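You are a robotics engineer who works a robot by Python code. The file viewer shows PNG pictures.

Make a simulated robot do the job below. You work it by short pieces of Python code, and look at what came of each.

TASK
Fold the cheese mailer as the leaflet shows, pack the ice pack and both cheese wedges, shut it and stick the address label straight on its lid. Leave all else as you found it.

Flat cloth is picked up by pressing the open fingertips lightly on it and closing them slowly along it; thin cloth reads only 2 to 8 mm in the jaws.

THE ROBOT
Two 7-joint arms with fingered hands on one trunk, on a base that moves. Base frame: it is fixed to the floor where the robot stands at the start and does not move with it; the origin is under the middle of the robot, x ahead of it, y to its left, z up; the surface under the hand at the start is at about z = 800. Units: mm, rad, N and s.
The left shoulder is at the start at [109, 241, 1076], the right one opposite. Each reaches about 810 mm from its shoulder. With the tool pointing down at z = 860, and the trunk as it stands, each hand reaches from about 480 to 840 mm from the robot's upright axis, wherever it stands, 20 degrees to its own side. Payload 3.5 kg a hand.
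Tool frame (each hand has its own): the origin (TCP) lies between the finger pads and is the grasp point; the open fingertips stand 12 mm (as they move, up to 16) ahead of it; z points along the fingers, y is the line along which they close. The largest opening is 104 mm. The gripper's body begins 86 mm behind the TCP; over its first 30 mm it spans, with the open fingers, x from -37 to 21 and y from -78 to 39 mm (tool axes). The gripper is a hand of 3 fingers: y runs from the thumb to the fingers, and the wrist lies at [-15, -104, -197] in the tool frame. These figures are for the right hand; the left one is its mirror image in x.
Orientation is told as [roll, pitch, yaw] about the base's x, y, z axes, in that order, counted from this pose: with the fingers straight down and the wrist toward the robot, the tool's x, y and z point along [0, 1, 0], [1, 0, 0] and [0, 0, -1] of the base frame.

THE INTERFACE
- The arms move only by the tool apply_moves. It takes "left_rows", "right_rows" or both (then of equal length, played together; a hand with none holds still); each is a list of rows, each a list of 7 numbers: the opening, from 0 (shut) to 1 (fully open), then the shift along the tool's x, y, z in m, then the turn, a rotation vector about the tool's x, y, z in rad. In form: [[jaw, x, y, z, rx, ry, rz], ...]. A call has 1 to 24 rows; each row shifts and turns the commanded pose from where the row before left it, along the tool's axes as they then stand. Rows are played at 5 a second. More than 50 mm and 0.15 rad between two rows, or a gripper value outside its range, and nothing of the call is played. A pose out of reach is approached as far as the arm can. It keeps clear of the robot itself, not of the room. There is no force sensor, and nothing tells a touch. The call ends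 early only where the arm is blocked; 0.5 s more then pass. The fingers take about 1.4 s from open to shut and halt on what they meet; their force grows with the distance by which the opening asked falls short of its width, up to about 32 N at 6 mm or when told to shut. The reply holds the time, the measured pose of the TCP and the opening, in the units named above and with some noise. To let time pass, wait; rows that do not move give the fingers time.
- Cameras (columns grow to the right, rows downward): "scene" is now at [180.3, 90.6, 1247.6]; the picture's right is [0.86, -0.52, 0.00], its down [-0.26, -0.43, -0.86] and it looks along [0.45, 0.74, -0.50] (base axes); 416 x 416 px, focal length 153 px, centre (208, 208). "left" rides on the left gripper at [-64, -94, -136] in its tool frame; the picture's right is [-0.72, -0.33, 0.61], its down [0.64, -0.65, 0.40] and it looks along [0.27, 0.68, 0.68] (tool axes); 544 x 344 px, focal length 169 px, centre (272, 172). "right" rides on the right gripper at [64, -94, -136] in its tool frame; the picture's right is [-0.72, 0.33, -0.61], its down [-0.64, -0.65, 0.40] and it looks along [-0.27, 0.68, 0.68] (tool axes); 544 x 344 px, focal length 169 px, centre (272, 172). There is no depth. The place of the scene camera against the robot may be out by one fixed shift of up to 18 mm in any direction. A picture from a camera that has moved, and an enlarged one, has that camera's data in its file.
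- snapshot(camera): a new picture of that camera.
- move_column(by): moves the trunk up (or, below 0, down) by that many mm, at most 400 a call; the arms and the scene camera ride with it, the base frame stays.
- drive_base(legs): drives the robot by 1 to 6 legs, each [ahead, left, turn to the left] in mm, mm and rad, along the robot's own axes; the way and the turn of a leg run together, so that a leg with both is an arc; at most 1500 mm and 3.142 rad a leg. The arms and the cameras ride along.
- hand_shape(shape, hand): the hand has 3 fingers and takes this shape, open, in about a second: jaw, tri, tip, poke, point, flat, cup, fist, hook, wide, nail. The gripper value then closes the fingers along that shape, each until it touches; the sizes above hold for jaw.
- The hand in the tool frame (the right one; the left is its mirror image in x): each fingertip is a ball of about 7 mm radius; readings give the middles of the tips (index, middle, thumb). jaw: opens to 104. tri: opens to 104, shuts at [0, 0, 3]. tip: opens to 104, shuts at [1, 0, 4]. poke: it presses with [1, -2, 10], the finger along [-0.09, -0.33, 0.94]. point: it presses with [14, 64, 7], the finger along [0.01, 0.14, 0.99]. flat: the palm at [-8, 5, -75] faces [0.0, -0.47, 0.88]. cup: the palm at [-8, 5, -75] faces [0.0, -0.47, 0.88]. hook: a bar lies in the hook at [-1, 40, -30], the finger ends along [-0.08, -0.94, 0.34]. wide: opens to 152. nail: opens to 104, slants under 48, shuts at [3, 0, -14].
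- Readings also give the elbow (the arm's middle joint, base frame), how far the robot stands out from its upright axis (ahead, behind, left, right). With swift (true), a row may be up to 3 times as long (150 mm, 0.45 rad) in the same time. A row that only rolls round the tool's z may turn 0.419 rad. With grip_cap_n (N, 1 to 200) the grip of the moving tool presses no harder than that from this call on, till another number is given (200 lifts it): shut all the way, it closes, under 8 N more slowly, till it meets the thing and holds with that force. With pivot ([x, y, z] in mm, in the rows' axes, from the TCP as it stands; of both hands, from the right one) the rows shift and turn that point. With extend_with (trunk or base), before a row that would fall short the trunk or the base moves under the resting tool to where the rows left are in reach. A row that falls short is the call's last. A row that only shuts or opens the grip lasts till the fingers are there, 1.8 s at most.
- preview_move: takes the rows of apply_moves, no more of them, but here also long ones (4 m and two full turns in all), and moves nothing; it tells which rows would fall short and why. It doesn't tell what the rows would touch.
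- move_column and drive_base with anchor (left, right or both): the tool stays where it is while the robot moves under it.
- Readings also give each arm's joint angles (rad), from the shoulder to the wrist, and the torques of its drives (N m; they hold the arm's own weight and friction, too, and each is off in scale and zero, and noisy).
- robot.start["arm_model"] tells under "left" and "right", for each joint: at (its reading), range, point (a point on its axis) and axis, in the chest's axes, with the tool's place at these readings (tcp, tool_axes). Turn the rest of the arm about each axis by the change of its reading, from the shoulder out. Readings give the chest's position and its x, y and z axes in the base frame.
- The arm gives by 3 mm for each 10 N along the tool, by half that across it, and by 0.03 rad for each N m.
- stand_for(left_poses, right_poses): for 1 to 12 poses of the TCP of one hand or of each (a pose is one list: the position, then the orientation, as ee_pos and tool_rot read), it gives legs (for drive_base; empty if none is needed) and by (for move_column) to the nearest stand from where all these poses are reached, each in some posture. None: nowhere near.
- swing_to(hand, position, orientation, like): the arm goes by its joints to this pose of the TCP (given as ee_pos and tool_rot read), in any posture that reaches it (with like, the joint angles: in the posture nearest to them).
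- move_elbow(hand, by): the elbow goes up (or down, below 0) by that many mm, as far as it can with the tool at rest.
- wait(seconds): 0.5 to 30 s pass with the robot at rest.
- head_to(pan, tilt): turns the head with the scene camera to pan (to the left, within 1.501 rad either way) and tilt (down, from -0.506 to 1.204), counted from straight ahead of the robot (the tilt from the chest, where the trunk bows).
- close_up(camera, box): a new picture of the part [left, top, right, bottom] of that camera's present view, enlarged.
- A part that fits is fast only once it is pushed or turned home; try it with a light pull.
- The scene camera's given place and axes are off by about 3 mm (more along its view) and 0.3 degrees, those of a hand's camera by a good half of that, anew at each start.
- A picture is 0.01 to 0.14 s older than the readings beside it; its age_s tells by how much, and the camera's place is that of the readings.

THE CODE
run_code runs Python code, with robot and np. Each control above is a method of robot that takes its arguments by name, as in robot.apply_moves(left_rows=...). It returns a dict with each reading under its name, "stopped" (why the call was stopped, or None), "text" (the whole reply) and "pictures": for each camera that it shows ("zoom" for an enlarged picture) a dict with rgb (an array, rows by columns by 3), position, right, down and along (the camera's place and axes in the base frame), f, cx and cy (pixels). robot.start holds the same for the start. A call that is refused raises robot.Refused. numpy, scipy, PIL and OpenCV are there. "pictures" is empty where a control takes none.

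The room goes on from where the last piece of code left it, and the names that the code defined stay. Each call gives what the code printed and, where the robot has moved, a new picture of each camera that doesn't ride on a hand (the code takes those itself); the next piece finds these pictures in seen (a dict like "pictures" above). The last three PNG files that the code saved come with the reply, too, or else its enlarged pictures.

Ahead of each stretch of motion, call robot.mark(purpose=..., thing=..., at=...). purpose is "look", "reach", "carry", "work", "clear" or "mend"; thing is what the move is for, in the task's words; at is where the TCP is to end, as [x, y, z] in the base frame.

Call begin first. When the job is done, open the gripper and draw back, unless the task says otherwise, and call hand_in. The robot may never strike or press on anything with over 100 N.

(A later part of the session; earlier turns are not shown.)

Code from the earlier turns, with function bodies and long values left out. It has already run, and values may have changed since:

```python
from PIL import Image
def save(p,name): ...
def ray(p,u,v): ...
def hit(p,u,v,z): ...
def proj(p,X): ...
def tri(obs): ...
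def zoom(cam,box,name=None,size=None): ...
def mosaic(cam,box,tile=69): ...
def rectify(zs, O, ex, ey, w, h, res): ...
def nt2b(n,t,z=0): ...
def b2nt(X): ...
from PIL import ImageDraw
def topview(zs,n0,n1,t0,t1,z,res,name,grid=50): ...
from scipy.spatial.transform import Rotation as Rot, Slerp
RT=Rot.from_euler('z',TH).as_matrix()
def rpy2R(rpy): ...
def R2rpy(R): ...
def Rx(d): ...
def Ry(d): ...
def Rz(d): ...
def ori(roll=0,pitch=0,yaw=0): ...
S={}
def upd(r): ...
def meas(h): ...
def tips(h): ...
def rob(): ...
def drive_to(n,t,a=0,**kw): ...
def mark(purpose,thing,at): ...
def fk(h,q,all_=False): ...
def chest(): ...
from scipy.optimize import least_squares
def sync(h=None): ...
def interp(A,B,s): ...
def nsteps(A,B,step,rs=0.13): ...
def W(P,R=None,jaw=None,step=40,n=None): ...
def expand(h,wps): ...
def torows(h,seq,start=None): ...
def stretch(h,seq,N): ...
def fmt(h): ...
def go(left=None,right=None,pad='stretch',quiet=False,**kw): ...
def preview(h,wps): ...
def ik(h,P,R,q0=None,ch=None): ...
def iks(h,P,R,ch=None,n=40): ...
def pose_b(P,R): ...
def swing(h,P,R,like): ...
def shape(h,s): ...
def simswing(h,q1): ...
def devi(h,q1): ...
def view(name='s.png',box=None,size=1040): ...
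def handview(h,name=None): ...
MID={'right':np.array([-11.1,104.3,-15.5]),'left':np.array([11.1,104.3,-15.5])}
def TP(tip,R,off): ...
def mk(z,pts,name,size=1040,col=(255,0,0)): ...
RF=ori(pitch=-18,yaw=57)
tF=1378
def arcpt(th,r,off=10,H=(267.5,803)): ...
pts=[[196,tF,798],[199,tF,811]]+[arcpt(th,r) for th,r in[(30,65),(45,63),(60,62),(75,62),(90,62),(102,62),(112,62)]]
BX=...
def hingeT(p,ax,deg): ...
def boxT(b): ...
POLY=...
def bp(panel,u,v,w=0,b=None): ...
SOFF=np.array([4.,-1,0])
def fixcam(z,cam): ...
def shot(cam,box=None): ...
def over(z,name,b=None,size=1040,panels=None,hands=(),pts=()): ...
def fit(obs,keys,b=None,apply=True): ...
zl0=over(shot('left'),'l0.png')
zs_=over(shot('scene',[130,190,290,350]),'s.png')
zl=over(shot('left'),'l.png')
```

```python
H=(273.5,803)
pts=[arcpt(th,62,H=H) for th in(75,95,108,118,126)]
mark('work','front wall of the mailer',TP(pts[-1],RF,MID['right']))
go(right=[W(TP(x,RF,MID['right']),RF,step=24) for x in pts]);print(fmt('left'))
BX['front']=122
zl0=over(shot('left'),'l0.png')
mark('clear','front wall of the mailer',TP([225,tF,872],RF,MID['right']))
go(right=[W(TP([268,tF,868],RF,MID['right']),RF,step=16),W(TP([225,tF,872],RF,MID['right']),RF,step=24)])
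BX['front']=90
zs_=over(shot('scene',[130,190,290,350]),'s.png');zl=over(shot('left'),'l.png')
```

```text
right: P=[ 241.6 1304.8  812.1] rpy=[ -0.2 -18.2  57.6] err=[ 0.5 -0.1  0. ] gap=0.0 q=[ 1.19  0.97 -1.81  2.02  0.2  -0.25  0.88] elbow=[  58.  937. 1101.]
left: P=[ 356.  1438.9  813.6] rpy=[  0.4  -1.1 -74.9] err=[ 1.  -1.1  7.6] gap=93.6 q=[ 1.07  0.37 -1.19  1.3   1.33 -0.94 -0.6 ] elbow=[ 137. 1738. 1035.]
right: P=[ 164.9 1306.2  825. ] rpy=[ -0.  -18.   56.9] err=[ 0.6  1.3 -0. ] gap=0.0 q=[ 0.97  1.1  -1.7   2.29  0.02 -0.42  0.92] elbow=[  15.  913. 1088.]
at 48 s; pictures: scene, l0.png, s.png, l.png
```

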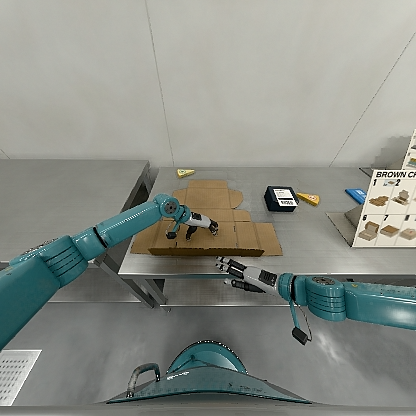

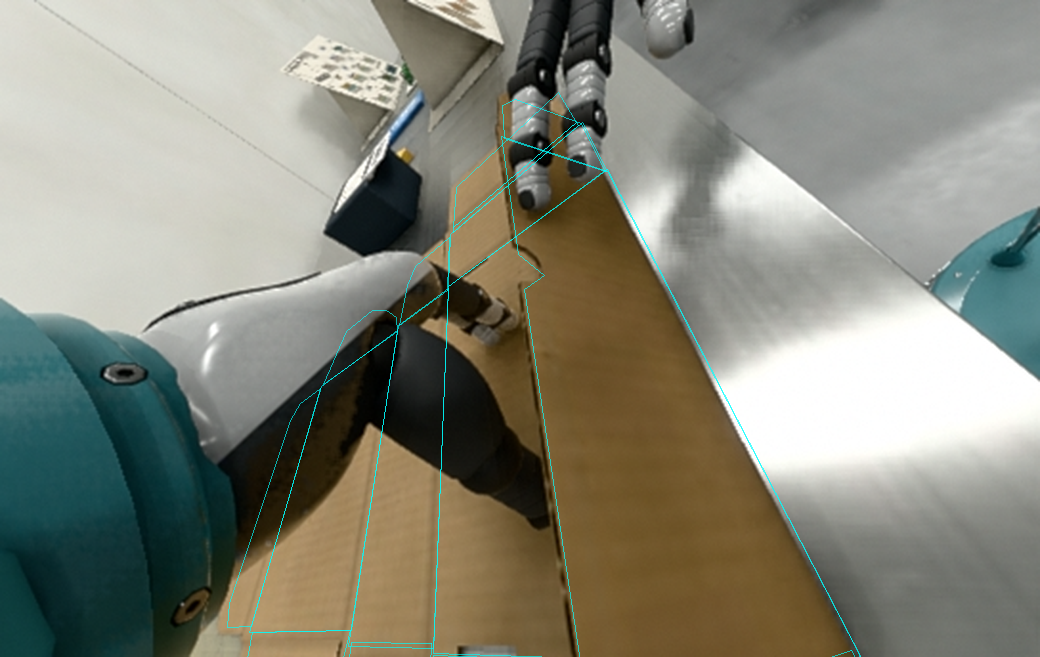

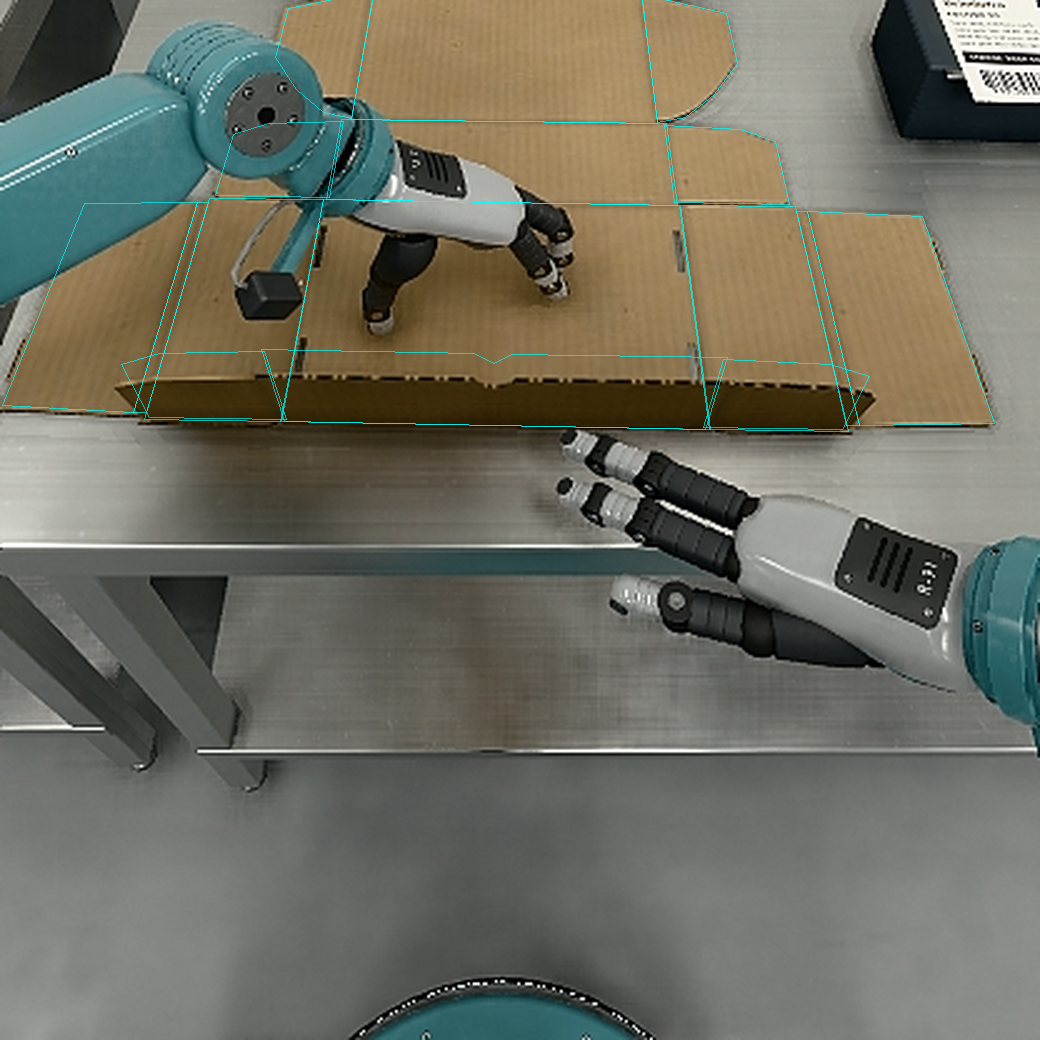

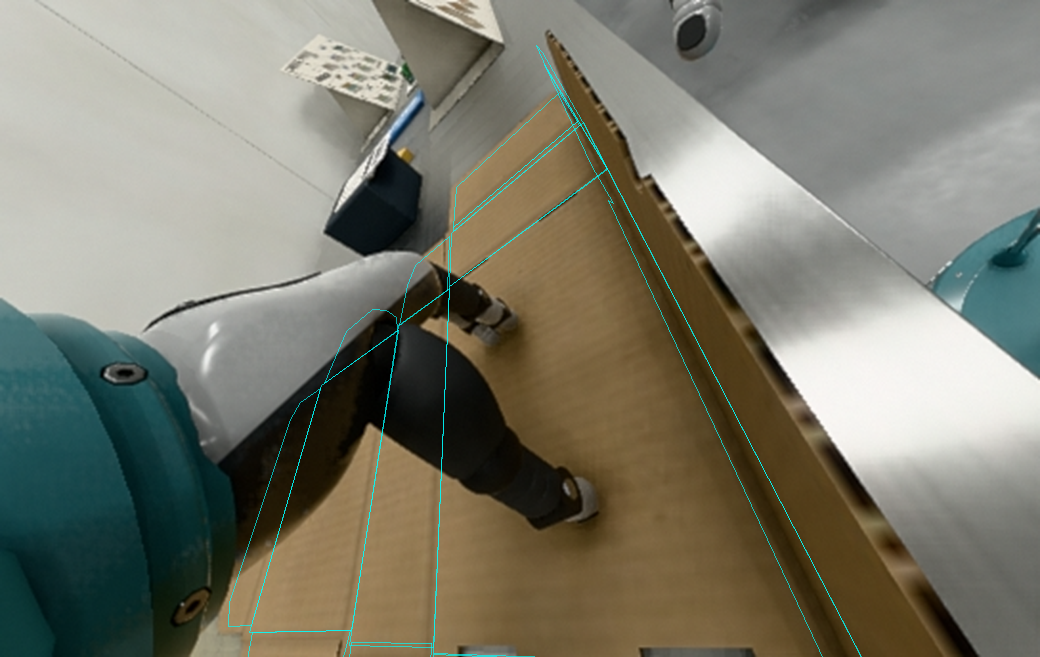

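```python
fit([(zl,'front',(-163,10),(646,176)),(zs_,'front',(-163,123),(256,376)),(zs_,'front',(-163,-123),(729,382))],['front'])
fit([(zl0,'front',(-153,0),(541,268)),(zl0,'front',(-163,10),(522,284)),(zl0,'front',(-163,-10),(514,245))],['front'],apply=False)
zl=over(shot('left'),'l.png');print(S['time'])
```

```text
{'front': 80.4} resid mm [ 1.5 -0.4  0.3 -1.5  0.8 -0.3]
{'front': 120.0} resid mm [2.2 1.3 1.8 0.1 3.  2. ]
47.4
at 50 s; pictures: l.png
```

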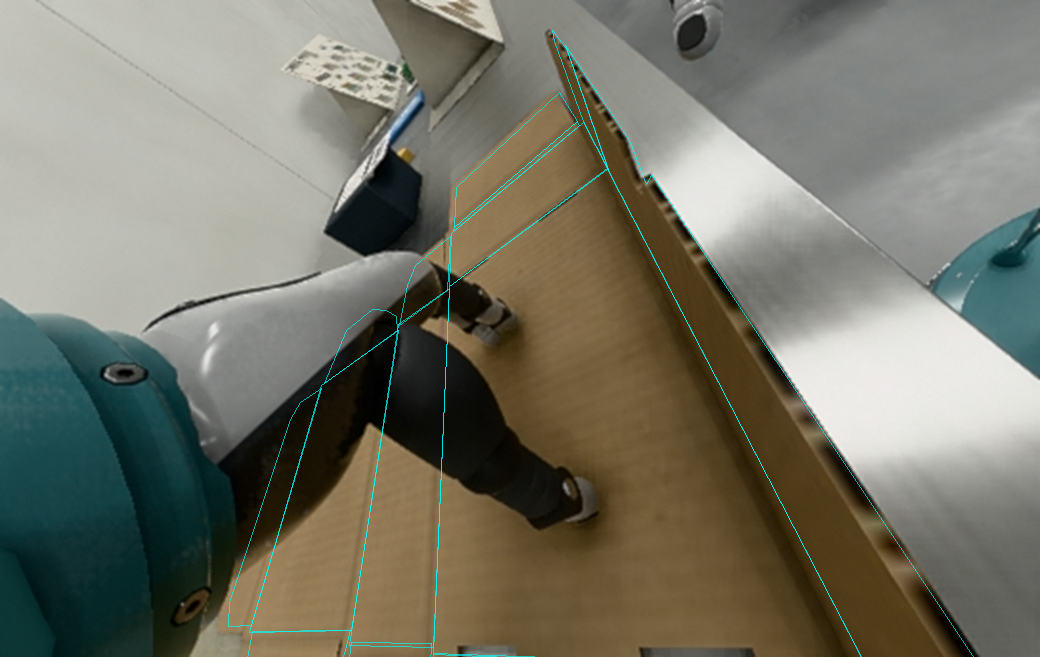

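```python
def chest_at(n,t,a,col):
    f=col/120;x=89.4+(52.3-89.4)*f;z=1080.4+120.9*f;pit=np.degrees(0.2515+(0.1314-0.2515)*f)
    Rr=Rz(np.degrees(a));return np.array([n,t,0])+Rr@np.array([x,0,z]),Rr@Ry(pit)
CAM={'right':np.array([64,-94,-136.]),'left':np.array([-64,-94,-136.])};WR={'right':np.array([-15,-104,-197.]),'left':np.array([15,-104,-197.])}
def standscore(poses,n,t,a,col,verbose=False):
    c,Rc=chest_at(n,t,a,col);m=1e9
    for h,P,R in poses:
        sh=c+Rc@np.array([20,240.5 if h=='left' else -240.5,0]);w=P+R@WR[h];d=np.linalg.norm(w-sh)
        cam=P+R@CAM[h];dc=np.linalg.norm(cam[:2]-c[:2])
        mm=min(565-d,d-225,dc-165);m=min(m,mm)
        if verbose: print(h,P.round(0),'shoulder-wrist',round(d),'cam-chest',round(dc))
    return m
def beststand(poses,ns,ts,as_,cols,top=6):
    out=[(round(standscore(poses,n,t,a,c)),n,t,a,c) for n in ns for t in ts for a in as_ for c in cols]
    out.sort(reverse=True);return out[:top]
POKE={'right':np.array([1,-2,3.]),'left':np.array([-1,-2,3.])}
def ps(h,tip,R,off): return (h,TP(tip,R,off[h]),R)
poses=[ps('right',[150,1368,783],RF,MID),ps('right',[150,1368,860],RF,MID),ps('right',[225,1368,945],RF,MID),ps('right',[270,1375,810],ori(pitch=-15,yaw=20),POKE),
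 ps('left',[420,1466,816],ori(pitch=-25,yaw=-97),MID),ps('left',[420,1580,816],ori(pitch=-25,yaw=-97),MID),ps('left',[385,1430,880],ori(pitch=-5,yaw=-118),MID),ps('left',[330,1430,875],ori(pitch=5,yaw=-118),MID)]
for a in(0,-0.15,-0.3): print(a,beststand(poses,range(-220,-100,15),range(1330,1460,20),[a],[40,80,120],4))
standscore(poses,-171,1409,-0.25,120,True)
```

```text
0 [(-36, -145, 1450, 0, 80), (-40, -115, 1450, 0, 120), (-41, -145, 1430, 0, 80), (-41, -175, 1450, 0, 40)]
-0.15 [(-10, -145, 1450, -0.15, 80), (-15, -115, 1450, -0.15, 120), (-16, -145, 1430, -0.15, 80), (-18, -130, 1450, -0.15, 80)]
-0.3 [(12, -130, 1450, -0.3, 80), (10, -145, 1450, -0.3, 80), (9, -130, 1430, -0.3, 80), (7, -130, 1410, -0.3, 80)]
right [  89. 1295.  736.] shoulder-wrist 354 cam-chest 196
right [  89. 1295.  813.] shoulder-wrist 290 cam-chest 196
right [ 164. 1295.  898.] shoulder-wrist 290 cam-chest 238
right [ 271. 1374.  813.] shoulder-wrist 399 cam-chest 252
left [ 420. 1555.  758.] shoulder-wrist 594 cam-chest 582
left [ 420. 1669.  758.] shoulder-wrist 624 cam-chest 650
left [ 423. 1526.  855.] shoulder-wrist 557 cam-chest 593
left [ 370. 1528.  869.] shoulder-wrist 482 cam-chest 527
at 50 s; pictures: none, as the robot has not moved
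```

```python
RF2=ori(pitch=-18,yaw=74)
wr=[W(TP([140,1370,850],RF2,MID['right']),RF2,step=25)]
r=preview('right',wr)
if 'every row is in reach' in r['text']:
    mark('carry','cheese mailer',[263,1357,808])
    go(left=[W([355,1440,808],n=1),W([263,1357,808],step=16)],right=wr,pad='hold')
    BX.update(n=266,t=1335)
    zs_=over(shot('scene',[140,180,320,360]),'s.png');zl=over(shot('left'),'l.png')
```

```text
right every row is in reach
right fingertips at the last pose, as now bent (base frame): [[-280.0, 1342.0, 856.0], [-257.0, 1353.0, 854.0], [-308.0, 1298.0, 865.0]]
left: P=[ 265.3 1358.7  813. ] rpy=[  0.5  -1.1 -74.8] err=[2.3 1.7 5. ] gap=97.5 q=[ 1.    0.3  -1.31  1.61  0.98 -0.94 -0.13] elbow=[ 126. 1720. 1017.]
right: P=[ 104.2 1281.8  803.7] rpy=[ -0.1 -18.1  74. ] err=[ 0.9 -0.5  0.7] gap=0.0 q=[ 1.17  1.18 -2.03  2.24  0.11 -0.09  0.65] elbow=[   9.  903. 1118.]
at 56 s; pictures: scene, s.png, l.png
```

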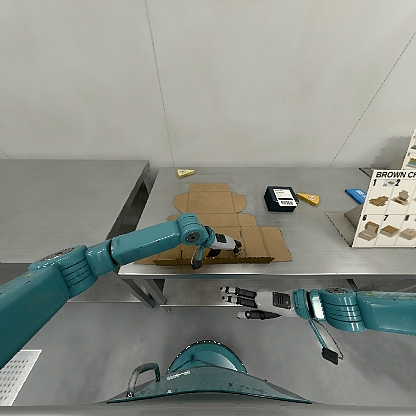

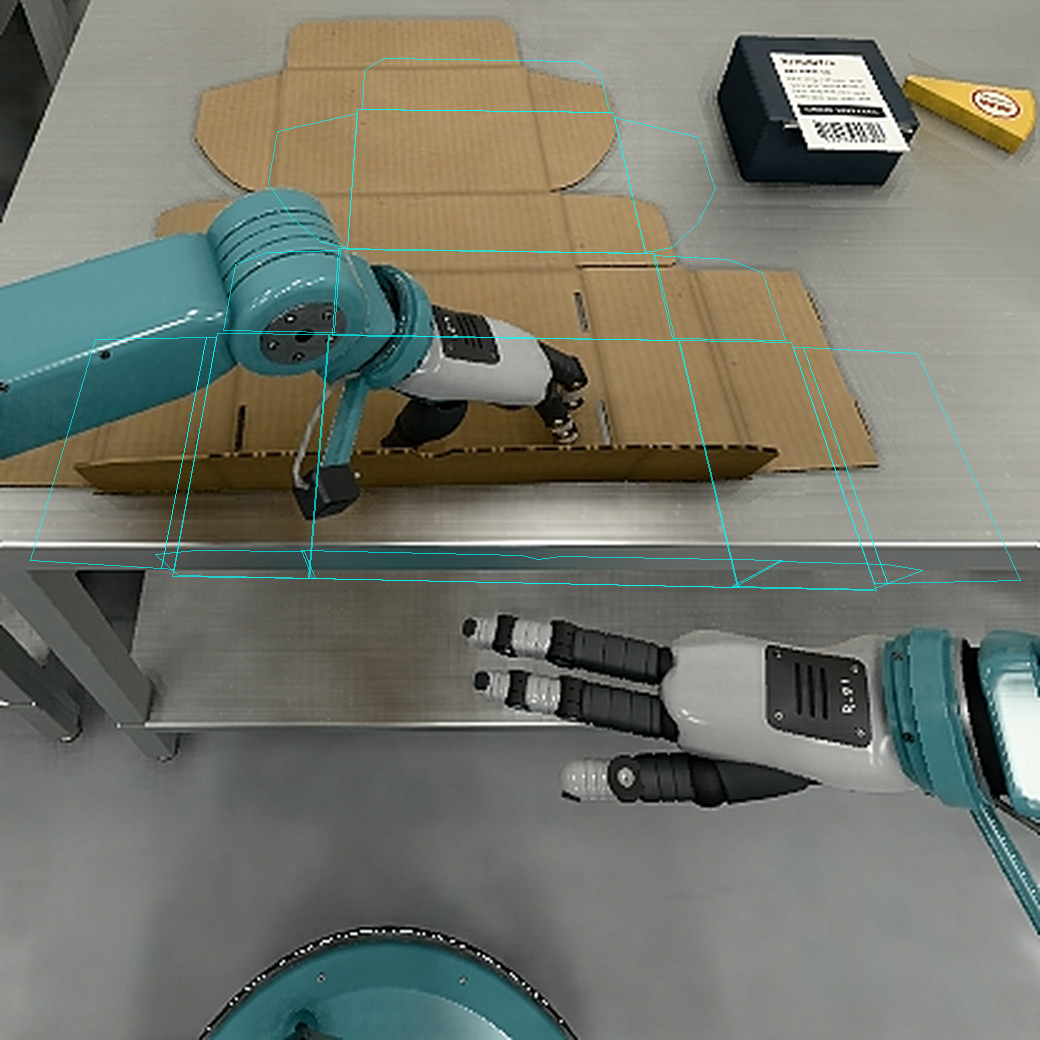

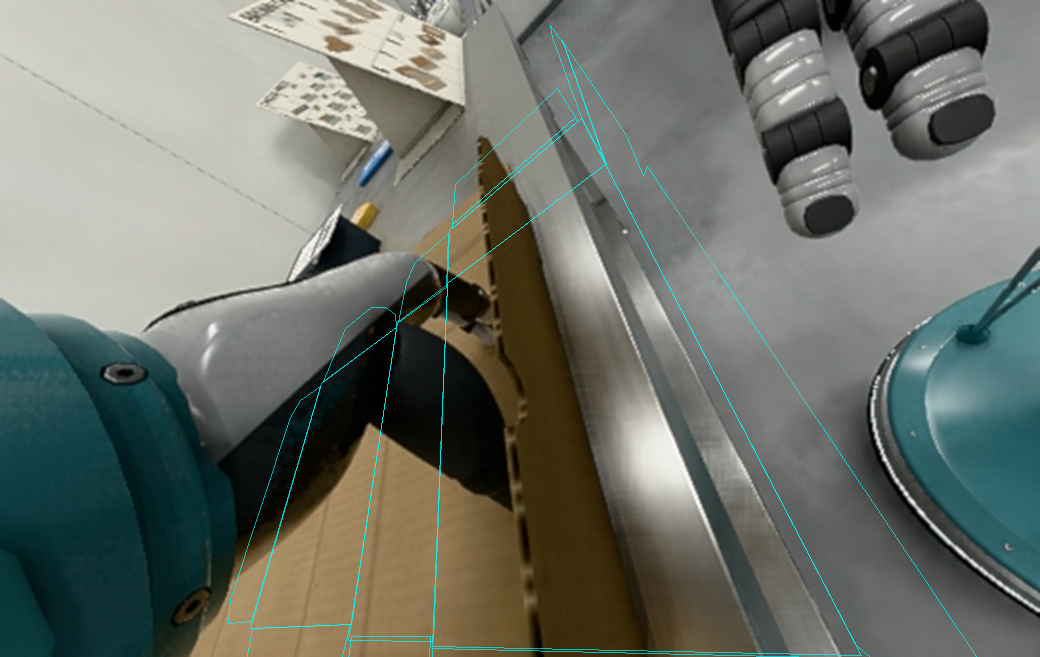

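```python
fit([(zs_,'iR',(77,-292),(798,272)),(zs_,'iR',(-77,-292),(879,465)),(zs_,'base',(84,-123),(578,266)),(zs_,'lid',(163,-116),(553,191)),(zs_,'tuck',(325,-112),(527,69)),(zs_,'tuck',(325,112),(288,68)),
     (zs_,'front',(-163,123),(208,455)),(zs_,'front',(-163,-123),(638,446))],['n','t','yaw','front'])
zs_=over(shot('scene',[140,180,320,360]),'s.png',hands=['left']);print(tips('left'),S['left_fingertips'])
```

```text
{'n': 327.7, 't': 1394.8, 'yaw': 0.6, 'front': 77.6} resid mm [-0.2  0.8 -1.3  0.5 -2.1  1.2 -0.8  0.5 -2.1 -2.3  2.5  0.2 -1.  -1.7
  5.   0.8]
[[ 275.25  1301.429  810.908]
 [ 291.188 1303.448  809.795]
 [ 249.848 1416.416  811.106]] [[-5.4, 57.8, 3.2], [10.5, 60.0, 4.5], [0.2, -59.8, 0.7]]
at 58 s; pictures: s.png
```

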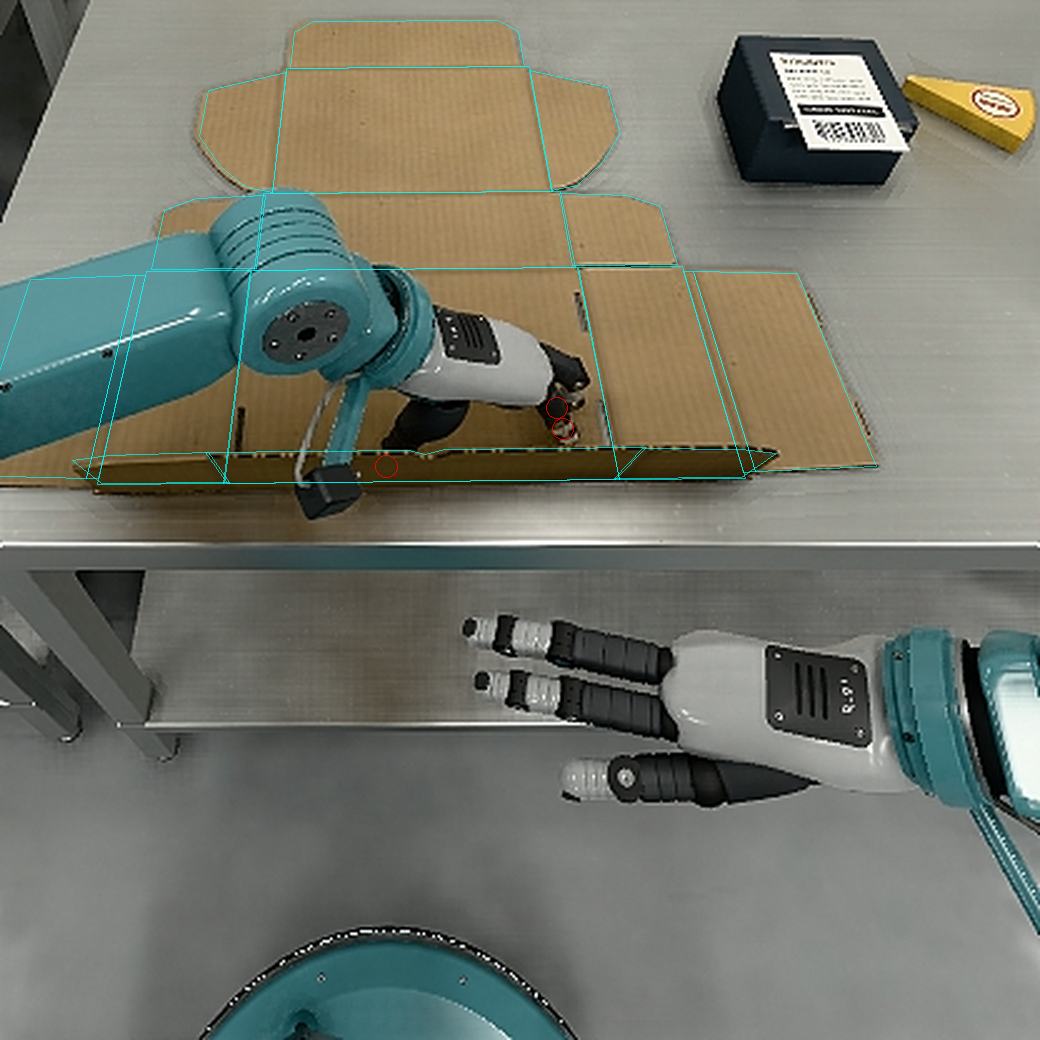

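```python
mark('carry','cheese mailer',[190,1330,816])
RL2=ori(yaw=-87)
go(left=[W([262,1358,816.5],n=1),W([252,1357,816.5],RL2,n=2),W([189,1330,816.5],step=12)])
BX.update(n=266,t=1368,yaw=0)
zs_=over(shot('scene',[130,180,320,370]),'s.png');zl=over(shot('left'),'l.png')
```

```text
left: P=[ 189.1 1330.4  817.8] rpy=[  0.2   0.1 -87. ] err=[0.1 0.4 1.3] gap=103.3 q=[ 1.    0.27 -1.4   1.74  0.99 -1.   -0.15] elbow=[ 129. 1707. 1010.]
at 60 s; pictures: scene, s.png, l.png
```

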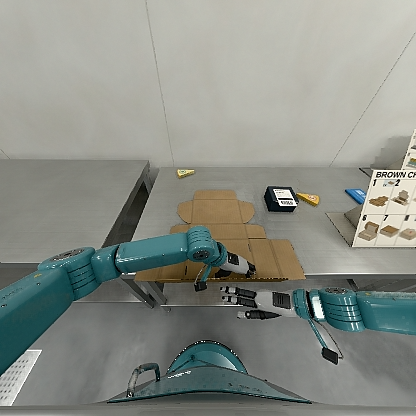

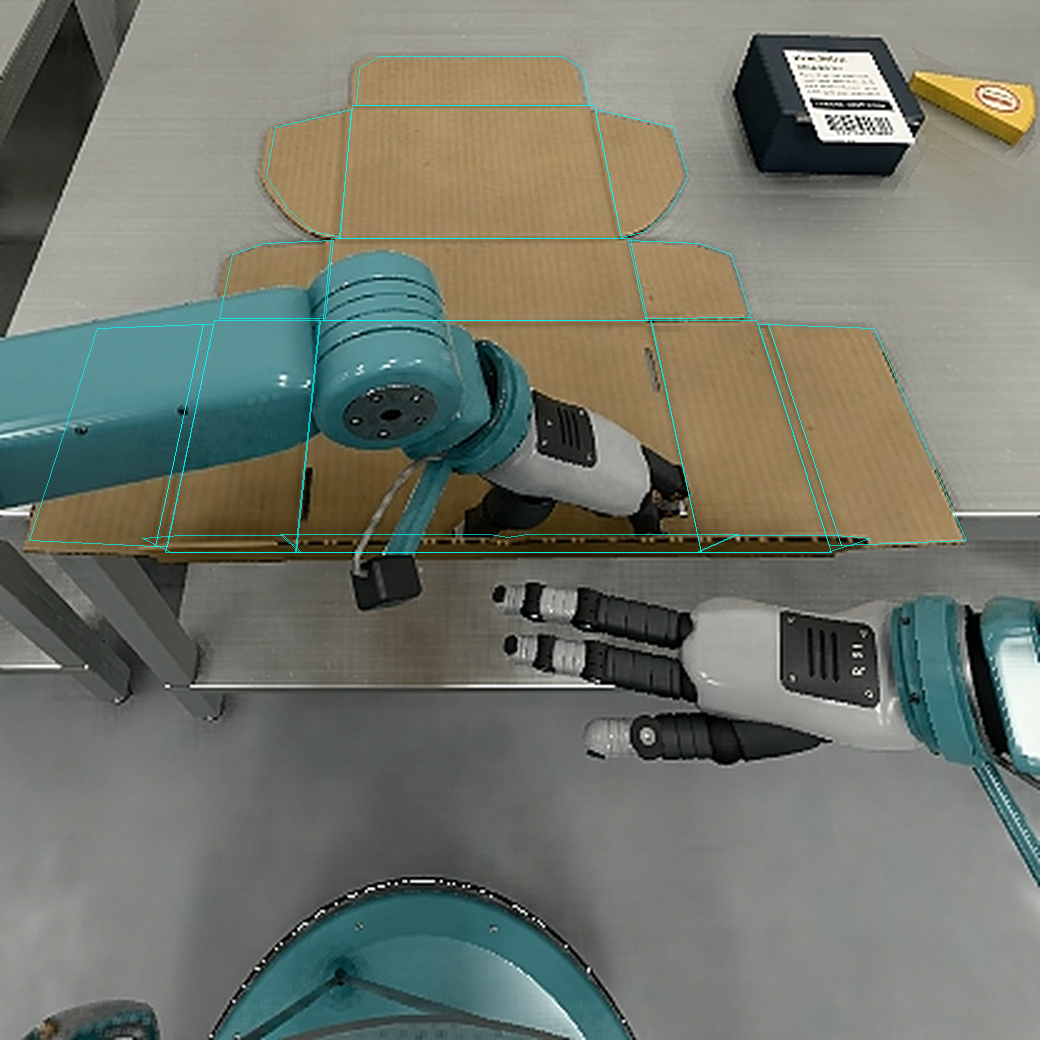

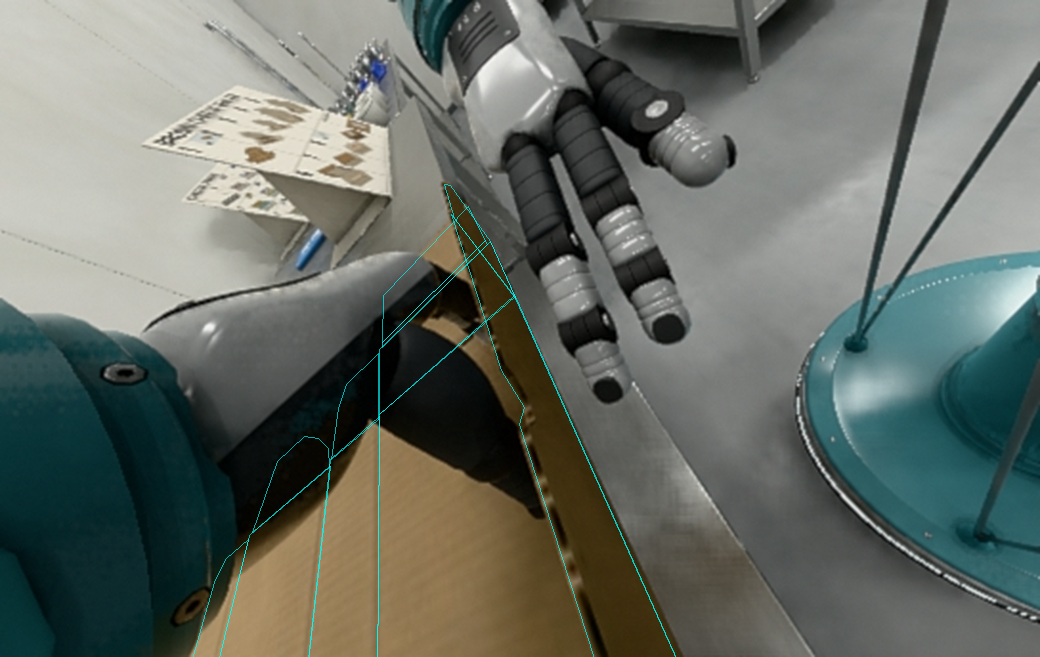

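```python
BX.update(n=265,t=1369,yaw=0.3,front=77)
def tri2(*obs):
    X,e=tri([(z,u/z['k'],v/z['k']) for z,u,v in obs]);return RT.T@X,np.round(e,1)
P,R=meas('right')
for n_,a,b in[('midMCP',(690,628),(525,145)),('idxMCP',(692,680),(575,105)),('midPIP',(590,606),(555,245)),('midDIP',(532,600),(583,325)),('midnail',(498,594),(609,389)),('thumbIPpin',(646,736),(657,108)),('plate',(795,655),(480,52))]:
    X,e=tri2((zs_,*a),(zl,*b));print(n_,(R.T@(X-P)).round(0),e)
print(S['right_fingertips'])
```

```text
midMCP [ -9.  34. -85.] [1. 1.]
idxMCP [ 13.  32. -84.] [1.4 1.4]
midPIP [-10.  75. -58.] [0.6 0.6]
midDIP [ -9.  99. -40.] [0.6 0.6]
midnail [-10. 112. -23.] [0.4 0.4]
thumbIPpin [ 36.  43. -68.] [0.3 0.3]
plate [  -7.    2. -120.] [2.5 2.5]
[[11.6, 95.7, -24.9], [-11.7, 106.0, -19.6], [39.4, 56.3, -47.4]]
at 60 s; pictures: none, as the robot has not moved
```

```python
from matplotlib.path import Path as MPath
```

```text
Traceback (most recent call last):
  File "code33", line 2, in <module>
    from matplotlib.path import Path as MPath
ModuleNotFoundError: No module named 'matplotlib'
at 60 s; pictures: none, as the robot has not moved
```

```python
MID={'right':np.array([-11.7,106,-19.6]),'left':np.array([11.7,106,-19.6])}
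IDX={'right':np.array([11.6,95.7,-24.9]),'left':np.array([-11.6,95.7,-24.9])}
def chain(name,pts):
    out=[]
    for (a,ra),(b,rb) in zip(pts[:-1],pts[1:]):
        a=np.array(a,float);b=np.array(b,float);n=max(2,int(np.linalg.norm(b-a)/6))
        for s in np.linspace(0,1,n): out.append((name,a+(b-a)*s,ra+(rb-ra)*s))
    return out
def handmodel(h,shp,jaw=1.0):
    m=chain('palm',[((-14,-35,-118),14),((-11,28,-84),13)])+chain('palm',[((2,-35,-118),14),((9,26,-84),13)])+chain('palm',[((-7,-45,-130),20),((-5,0,-105),16)])
    m+=chain('flange',[((-15,-68,-149),33),((-15,-104,-197),48)])+chain('cam',[((66,-100,-143),23),((64,-96,-138),21)])+chain('cam',[((10,-70,-150),7),((60,-100,-150),7)])
    if shp=='flat':
        m+=chain('mid',[((-10,34,-80),9),((-10,73,-53),8),((-10,96,-34),7),((-11.7,106,-19.6),7)])+chain('idx',[((12,32,-80),9),((12,66,-54),8),((12,86,-37),7),((11.6,95.7,-24.9),7)])
        m+=chain('thumb',[((12,-25,-105),14),((30,15,-82),11),((36,41,-60),9),((39.4,56,-47),8)])
    elif shp=='poke':
        m+=chain('idx',[((12,32,-80),9),((8,20,-38),8),((3,5,-13),7),((1,-2,3),7)])+chain('mid',[((-10,34,-80),9),((-10,15,-40),8),((-10,-10,-45),7),((-10,-15,-62),7)])
        m+=chain('thumb',[((5,-35,-100),15),((8,-38,-60),11),((10,-22,-35),9),((8,-10,-28),8)])
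    else:
        g=jaw*52
        m+=chain('mid',[((-10,34,-80),9),((-11,26+g*.52,-35),8),((-11,16+g*.85,-10),7),((-11,7+g,4),7)])+chain('idx',[((12,32,-80),9),((8,26+g*.52,-35),8),((7,16+g*.85,-10),7),((6,7+g,4),7)])
        m+=chain('thumb',[((5,-35,-100),15),((3,-34-g*.32,-55),12),((1,-20-g*.75,-18),9),((0,-8-g,3),7.5)])
    N=[x[0] for x in m];C=np.array([x[1] for x in m]);r=np.array([x[2] for x in m])
    if h=='left': C=C*[-1,1,1]
    return np.array(N),C,r
def polyd(poly,Q):
    poly=np.array(poly,float);d=np.full(len(Q),1e9);ins=np.zeros(len(Q),bool)
    for a,b in zip(poly,np.roll(poly,-1,0)):
        e=b-a;s=np.clip((Q-a)@e/(e@e),0,1);d=np.minimum(d,np.linalg.norm(Q-a-s[:,None]*e,axis=1))
        if a[1]!=b[1]: ins^=((a[1]>Q[:,1])!=(b[1]>Q[:,1]))&(Q[:,0]<a[0]+(Q[:,1]-a[1])*e[0]/e[1])
    return np.where(ins,0,d)
OBST={'table':((205,400,762),(900,1725,800)),'side':((228,1800,810),(1000,3000,852)),'disp':((497,1003,800),(622,1122,886)),'label':((465,1028,876),(600,1100,888)),'leaflet':((305,420,800),(520,842,1075))}
def clear(h,P,R,shp,jaw=1.0,b=None,lim=8,skip=()):
    N,C,r=handmodel(h,shp,jaw);X=np.array(P)+C@R.T;T=boxT(b or BX);out=[]
    for pn,poly in POLY.items():
        if pn in skip: continue
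        L=(X-T[pn][:3,3])@T[pn][:3,:3];d=np.hypot(polyd(poly,L[:,:2]),np.abs(L[:,2]+1.5))-1.5-r
        for nm in set(N[d<lim]): out.append(f"{nm}/{pn}:{d[N==nm].min():.0f}")
    for on,(lo,hi) in OBST.items():
        d=np.linalg.norm(np.maximum(0,np.maximum(np.array(lo)-X,X-np.array(hi))),axis=1)-r
        for nm in set(N[d<lim+(0 if on=='table' else 12)]): out.append(f"{nm}/{on.upper()}:{d[N==nm].min():.0f}")
    return ' '.join(out)
def bb(**k): b=dict(BX);b.update(k);return b
def press_pose(h,shp,R,panel,u,v,b,off,side=-1,jaw=1.0,parts=('mid','idx','thumb')):
    # put the reference tip at (u,v) on the outer (side=-1) or inner (+1) face; back off along the normal until no finger over the panel is inside it
    T=boxT(b)[panel];w=-10 if side<0 else 7
    P=TP((T@np.array([u,v,w,1.]))[:3],R,off)
    N,C,r=handmodel(h,shp,jaw);X=P+C@R.T;L=(X-T[:3,3])@T[:3,:3];m=(polyd(POLY[panel],L[:,:2])<1)&np.isin(N,parts)
    pen=((L[m,2]+r[m]+3) if side<0 else (r[m]-L[m,2])).max()
    return P+T[:3,2]*side*max(pen,0)
def backpath(th):
    yaw=np.interp(th,[15,45,80,125],[-97,-105,-118,-120]);pitch=np.interp(th,[15,40,70,100],[-22,-20,-8,5]);v=np.interp(th,[15,70,110],[105,100,80]);r=np.interp(th,[15,60,90,125],[70,70,64,66])
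    R=ori(pitch=pitch,yaw=yaw+BX['yaw']);b=bb(back=th)
    return press_pose('left','flat',R,'back',84+r,v,b,MID['left'],parts=('mid','idx')),R,b
for th in(22,30,45,60,75,90,105,120,130):
    P,R,b=backpath(th);print(th,(P+R@MID['left']).round(0),clear('left',P,R,'flat',b=b,lim=4))
for yaw,pitch,u in[(20,-15,5),(35,-15,0),(20,-20,5),(0,-15,0),(50,-10,0)]:
    R=ori(pitch=pitch,yaw=yaw);P=TP(bp('base',u,10,7),R,POKE['right']);print(yaw,pitch,u,clear('right',P,R,'poke',b=bb(back=128),lim=12,skip=['base']))
```

```text
22 [ 420. 1474.  812.] mid/back:-0 idx/back:0 mid/lid:2 thumb/eBL:-5 mid/eBL:-4 idx/eBL:-9 mid/dL:-2
30 [ 420. 1473.  819.] mid/back:2 idx/back:-0 thumb/eBL:-3 mid/eBL:1 idx/eBL:-8 mid/dL:-1
45 [ 416. 1472.  835.] idx/back:0 thumb/eBL:-3 idx/eBL:-7
60 [ 407. 1471.  850.] idx/back:-0 thumb/eBL:-4 idx/eBL:-2 idx/dL:1
75 [ 392. 1467.  861.] idx/back:0 thumb/eBL:-1 idx/eBL:1 idx/dL:2
90 [ 374. 1460.  867.] idx/back:0 thumb/dL:1
105 [ 354. 1452.  872.] idx/back:-0 idx/lid:1 thumb/dL:-0
120 [ 333. 1449.  870.] idx/back:0 idx/lid:0
130 [ 314. 1449.  860.] mid/back:0 idx/back:-7 idx/lid:-8 thumb/dL:4
20 -15 5 mid/back:11 palm/lid:-14 mid/lid:-8 idx/lid:-10 idx/TABLE:3
35 -15 0 mid/lid:-10 palm/lid:-14 flange/lid:3 idx/lid:-4 flange/tuck:1 idx/TABLE:3
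20 -20 5 palm/lid:-14 mid/lid:-8 idx/lid:-6 idx/TABLE:3
0 -15 0 palm/lid:-13 mid/lid:-8 idx/lid:-10 idx/TABLE:3
50 -10 0 mid/back:10 mid/lid:-8 palm/lid:-15 flange/lid:-37 idx/lid:-4 flange/tuck:-37 flange/dR:-29 idx/TABLE:3
at 60 s; pictures: none, as the robot has not moved
```

```python
for yaw,pitch,u in[(20,-30,5),(20,-35,10),(30,-30,0),(20,-28,-5),(10,-33,5),(20,-38,15)]:
    R=ori(pitch=pitch,yaw=yaw);P=TP(bp('base',u,10,7),R,POKE['right']);print(yaw,pitch,u,clear('right',P,R,'poke',b=bb(back=128),lim=12,skip=['base']),(P+R@CAM['right']).round(0),(P+R@WR['right']).round(0))
for yaw,lean,u in[(90,30,10),(90,35,10),(75,30,10),(60,30,5)]:
    R=Ry(-lean)@ori(pitch=0,yaw=yaw);P=TP(bp('base',u,10,7),R,POKE['right']);print('lean',yaw,lean,u,clear('right',P,R,'poke',b=bb(back=128),lim=12,skip=['base']),(P+R@CAM['right']).round(0),(P+R@WR['right']).round(0))
```

```text
20 -30 5 palm/front:6 flange/front:-3 palm/lid:-1 mid/lid:-2 idx/lid:6 idx/TABLE:3 [ 108. 1387.  884.] [  98. 1300.  932.]
20 -35 10 palm/front:-3 flange/front:-12 palm/lid:2 mid/lid:1 idx/lid:9 idx/TABLE:3 [ 108. 1385.  871.] [  94. 1296.  915.]
30 -30 0 palm/front:8 flange/front:-5 palm/lid:1 mid/lid:0 idx/lid:11 idx/TABLE:3 [ 104. 1359.  884.] [ 110. 1271.  932.]
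20 -28 -5 palm/front:7 flange/front:4 thumb/front:8 palm/lid:4 mid/lid:4 idx/lid:11 idx/TABLE:3 [ 101. 1388.  890.] [  93. 1301.  939.]
10 -33 5 palm/front:-3 flange/front:-1 thumb/front:8 palm/lid:6 mid/lid:4 idx/lid:9 idx/TABLE:3 [ 108. 1415.  876.] [  81. 1329.  922.]
20 -38 15 palm/front:-7 flange/front:-18 palm/lid:2 mid/lid:1 idx/lid:9 idx/TABLE:3 [ 110. 1384.  863.] [  94. 1294.  905.]
lean 90 30 10 cam/front:2 palm/lid:8 flange/lid:-36 flange/tuck:-37 flange/dR:-20 idx/TABLE:3 [ 151. 1287.  899.] [ 189. 1277.  991.]
lean 90 35 10 cam/front:-0 flange/lid:-19 flange/tuck:-20 flange/dR:-8 idx/TABLE:3 [ 144. 1287.  888.] [ 173. 1277.  983.]
lean 75 30 10 cam/front:10 palm/lid:10 flange/lid:-9 flange/tuck:-11 flange/dR:-1 idx/TABLE:3 [ 132. 1306.  888.] [ 165. 1276.  978.]
lean 60 30 5 palm/lid:8 mid/lid:10 idx/TABLE:3 [ 113. 1331.  880.] [ 138. 1283.  965.]
at 60 s; pictures: none, as the robot has not moved
```

```python
RF=ori(pitch=-18,yaw=55)
RH=Ry(-30)@ori(yaw=60)
poses=[ps('right',[150,1385,783],RF,MID),ps('right',[225,1385,945],RF,MID),ps('right',[270,1380,810],RH,POKE),ps('right',[250,1370,950],Ry(-15)@ori(yaw=60),POKE),
 ps('left',[420,1474,814],ori(pitch=-22,yaw=-97),MID),ps('left',[420,1590,825],ori(pitch=-8,yaw=-90),MID)]+[('left',)+backpath(t)[:2] for t in(45,60,75,120)]
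for a in(-0.15,-0.3,-0.4): print(a,beststand(poses,range(-220,-100,15),range(1330,1480,20),[a],[40,80,120],4))
mark('clear','cheese mailer',[260,1500,940])
go(left=[W([197,1332,850]),W([205,1350,915]),W([270,1520,940],ori(pitch=-5,yaw=-80),step=48)])
shape('left','flat')
standscore(poses,-145,1440,-0.3,80,True)
```

```text
-0.15 [(0, -115, 1470, -0.15, 120), (-3, -115, 1450, -0.15, 120), (-4, -160, 1470, -0.15, 80), (-5, -115, 1430, -0.15, 120)]
-0.3 [(28, -115, 1470, -0.3, 120), (25, -115, 1450, -0.3, 120), (25, -160, 1470, -0.3, 80), (23, -130, 1470, -0.3, 120)]
-0.4 [(43, -115, 1470, -0.4, 120), (41, -145, 1470, -0.4, 80), (41, -160, 1470, -0.4, 80), (41, -175, 1470, -0.4, 40)]
left: P=[ 269.8 1520.9  938.9] rpy=[ -0.2  -5.2 -80. ] err=[-0.2  0.9 -1.1] gap=101.7 q=[ 1.08  0.81 -1.03  1.94  1.52 -1.1  -0.47] elbow=[  84. 1856. 1080.]
left flat [[-10.4, 93.7, -22.3], [10.9, 102.1, -15.1], [-49.2, 49.9, -44.1]] 95.9 None
right [  86. 1314.  732.] shoulder-wrist 306 cam-chest 183
right [ 161. 1314.  894.] shoulder-wrist 243 cam-chest 213
right [ 270. 1381.  814.] shoulder-wrist 349 cam-chest 216
right [ 251. 1371.  953.] shoulder-wrist 312 cam-chest 223
left [ 419. 1566.  756.] shoulder-wrist 525 cam-chest 540
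left [ 408. 1692.  791.] shoulder-wrist 490 cam-chest 574
left [ 428. 1567.  783.] shoulder-wrist 530 cam-chest 563
left [ 430. 1568.  809.] shoulder-wrist 521 cam-chest 570
left [ 426. 1565.  831.] shoulder-wrist 508 cam-chest 567
left [ 376. 1549.  860.] shoulder-wrist 436 cam-chest 500
at 63 s; pictures: scene
```

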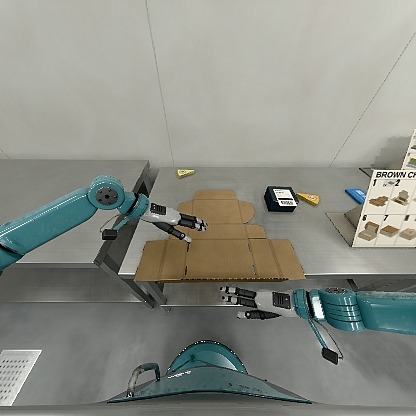

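```python
mark('reach','back wall of the mailer',[420,1690,800])
drive_to(-160,1460,-0.3)
r=upd(robot.move_column(by=-40));sync();print(r['stopped'],fmt('left'),fmt('right'),chest()[0],sep='\n')
upd(robot.head_to(pan=0.12,tilt=0.8))
zs_=over(shot('scene',[100,130,330,360]),'s.png',hands=['left','right'])
tL=1380
preview('right',[W(TP(x,RF,MID['right']),RF) for x in([150,tL,783],[194,tL,783],[200,tL,820],[235,tL,945])])
RA=ori(pitch=-6,yaw=-92)
preview('left',[W(TP([400,1590,900],RA,MID['left']),RA),W(TP([420,1600,822],RA,MID['left']),RA),W(*backpath(22)[:2]),W(*backpath(60)[:2]),W(*backpath(90)[:2]),W(*backpath(120)[:2])])
print(clear('left',TP([420,1600,822],RA,MID['left']),RA,'flat'))
```

```text
drive None [-160.459 1461.928   -0.295]
None
left: P=[ 292.8 1439.1  899.8] rpy=[ -0.2  -5.  -96.9] err=[0. 0. 0.] gap=0.0 q=[ 0.96  0.76 -0.84  2.    1.43 -1.23 -0.44] elbow=[ 215. 1806. 1011.]
right: P=[  64.7 1257.4  763. ] rpy=[ -0.  -18.1  57. ] err=[0. 0. 0.] gap=0.0 q=[ 1.07  1.22 -1.91  2.27  0.33 -0.12  0.37] elbow=[-142.  921. 1072.]
[-104.221 1446.503 1163.1  ]
right every row is in reach
right fingertips at the last pose, as now bent (base frame): [[-195.0, 1387.0, 947.0], [-170.0, 1391.0, 945.0], [-236.0, 1353.0, 956.0]]
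left every row is in reach
left fingertips at the last pose, as now bent (base frame): [[-116.0, 1498.0, 875.0], [-96.0, 1483.0, 869.0], [-135.0, 1541.0, 901.0]]
at 67 s; pictures: scene, s.png
```

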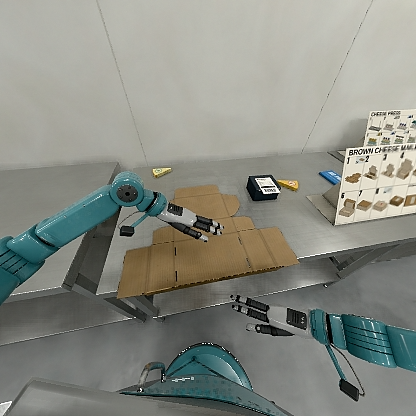

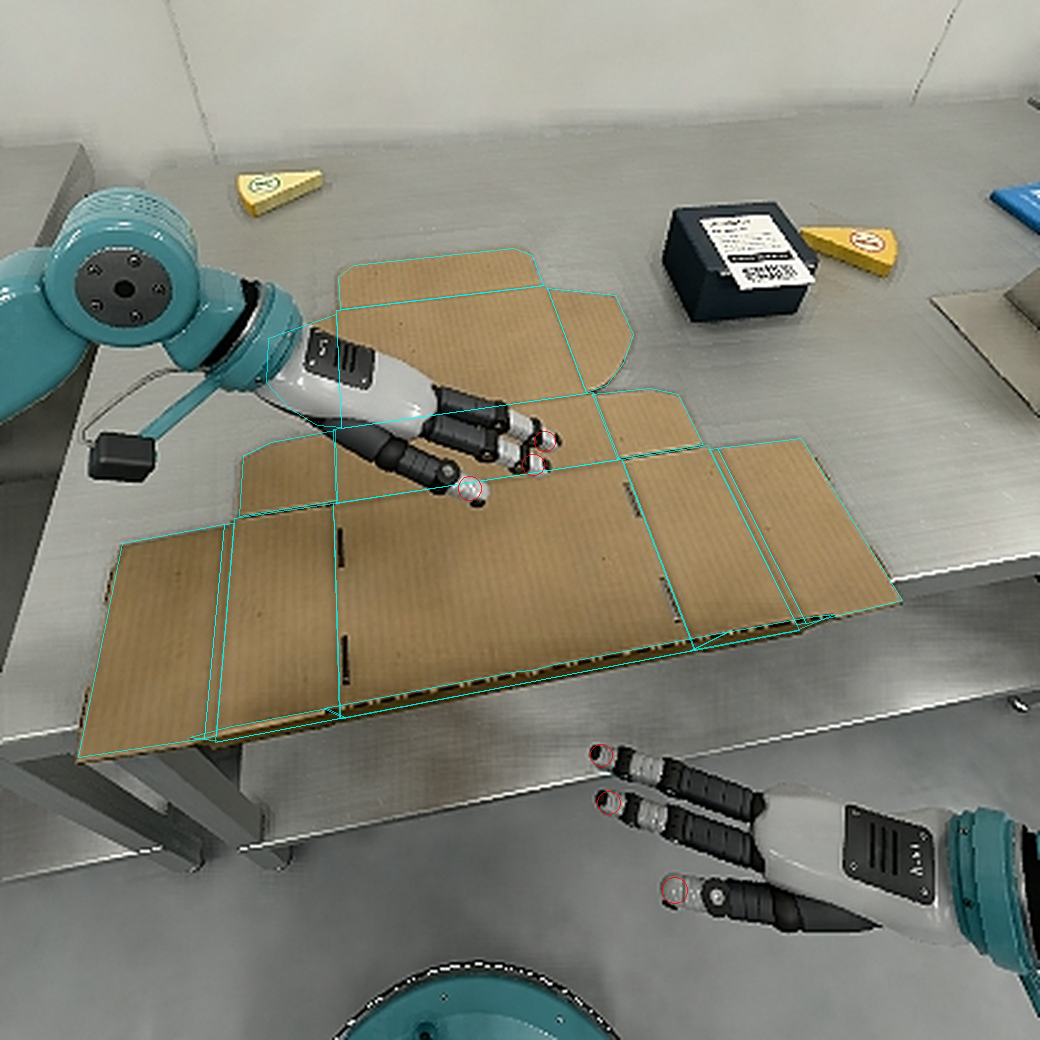

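```python
RA=ori(pitch=-6,yaw=-97)
mark('reach','back wall of the mailer',TP([435,1605,824],RA,MID['left']))
go(left=[W(TP([410,1560,895],RA,MID['left']),RA),W(TP([435,1605,850],RA,MID['left']),RA),W(TP([435,1605,824],RA,MID['left']),RA)],
   right=[W(TP([150,tL,784],RF,MID['right']),RF,step=20),W(TP([193,tL,784],RF,MID['right']),RF,step=14)])
mark('work','cheese mailer',TP([232,tL,940],RF,MID['right']))
go(right=[W(TP(x,RF,MID['right']),RF,step=16) for x in([194,tL,797],[198,tL,812],[207,tL,850],[219,tL,895],[232,tL,935])])
zs_=over(shot('scene',[100,130,330,360]),'s.png',panels=[]);zl=over(shot('left'),'l.png',panels=[]);zr=over(shot('right'),'r.png',panels=[])
```

```text
left: P=[ 436.3 1708.8  790.2] rpy=[ -0.1  -6.1 -97. ] err=[ 0.4 -0.2 -3.2] gap=0.0 q=[ 0.86  0.91 -0.62  0.97  1.81 -1.47 -1.64] elbow=[ 192. 1846. 1021.]
right: P=[ 129.4 1310.5  731.7] rpy=[  0.3 -17.9  55.4] err=[ 0.4  1.4 -0.9] gap=0.0 q=[ 0.96  0.92 -1.74  2.08  0.34 -0.25  0.44] elbow=[ -81.  955. 1015.]
right: P=[ 169.1 1311.   886. ] rpy=[  0.3 -17.9  55.4] err=[1.1 1.9 2.4] gap=0.0 q=[ 1.44  0.98 -1.74  2.36  0.86 -0.47  0.36] elbow=[ -47.  932. 1098.]
at 72 s; pictures: scene, s.png, l.png, r.png
```

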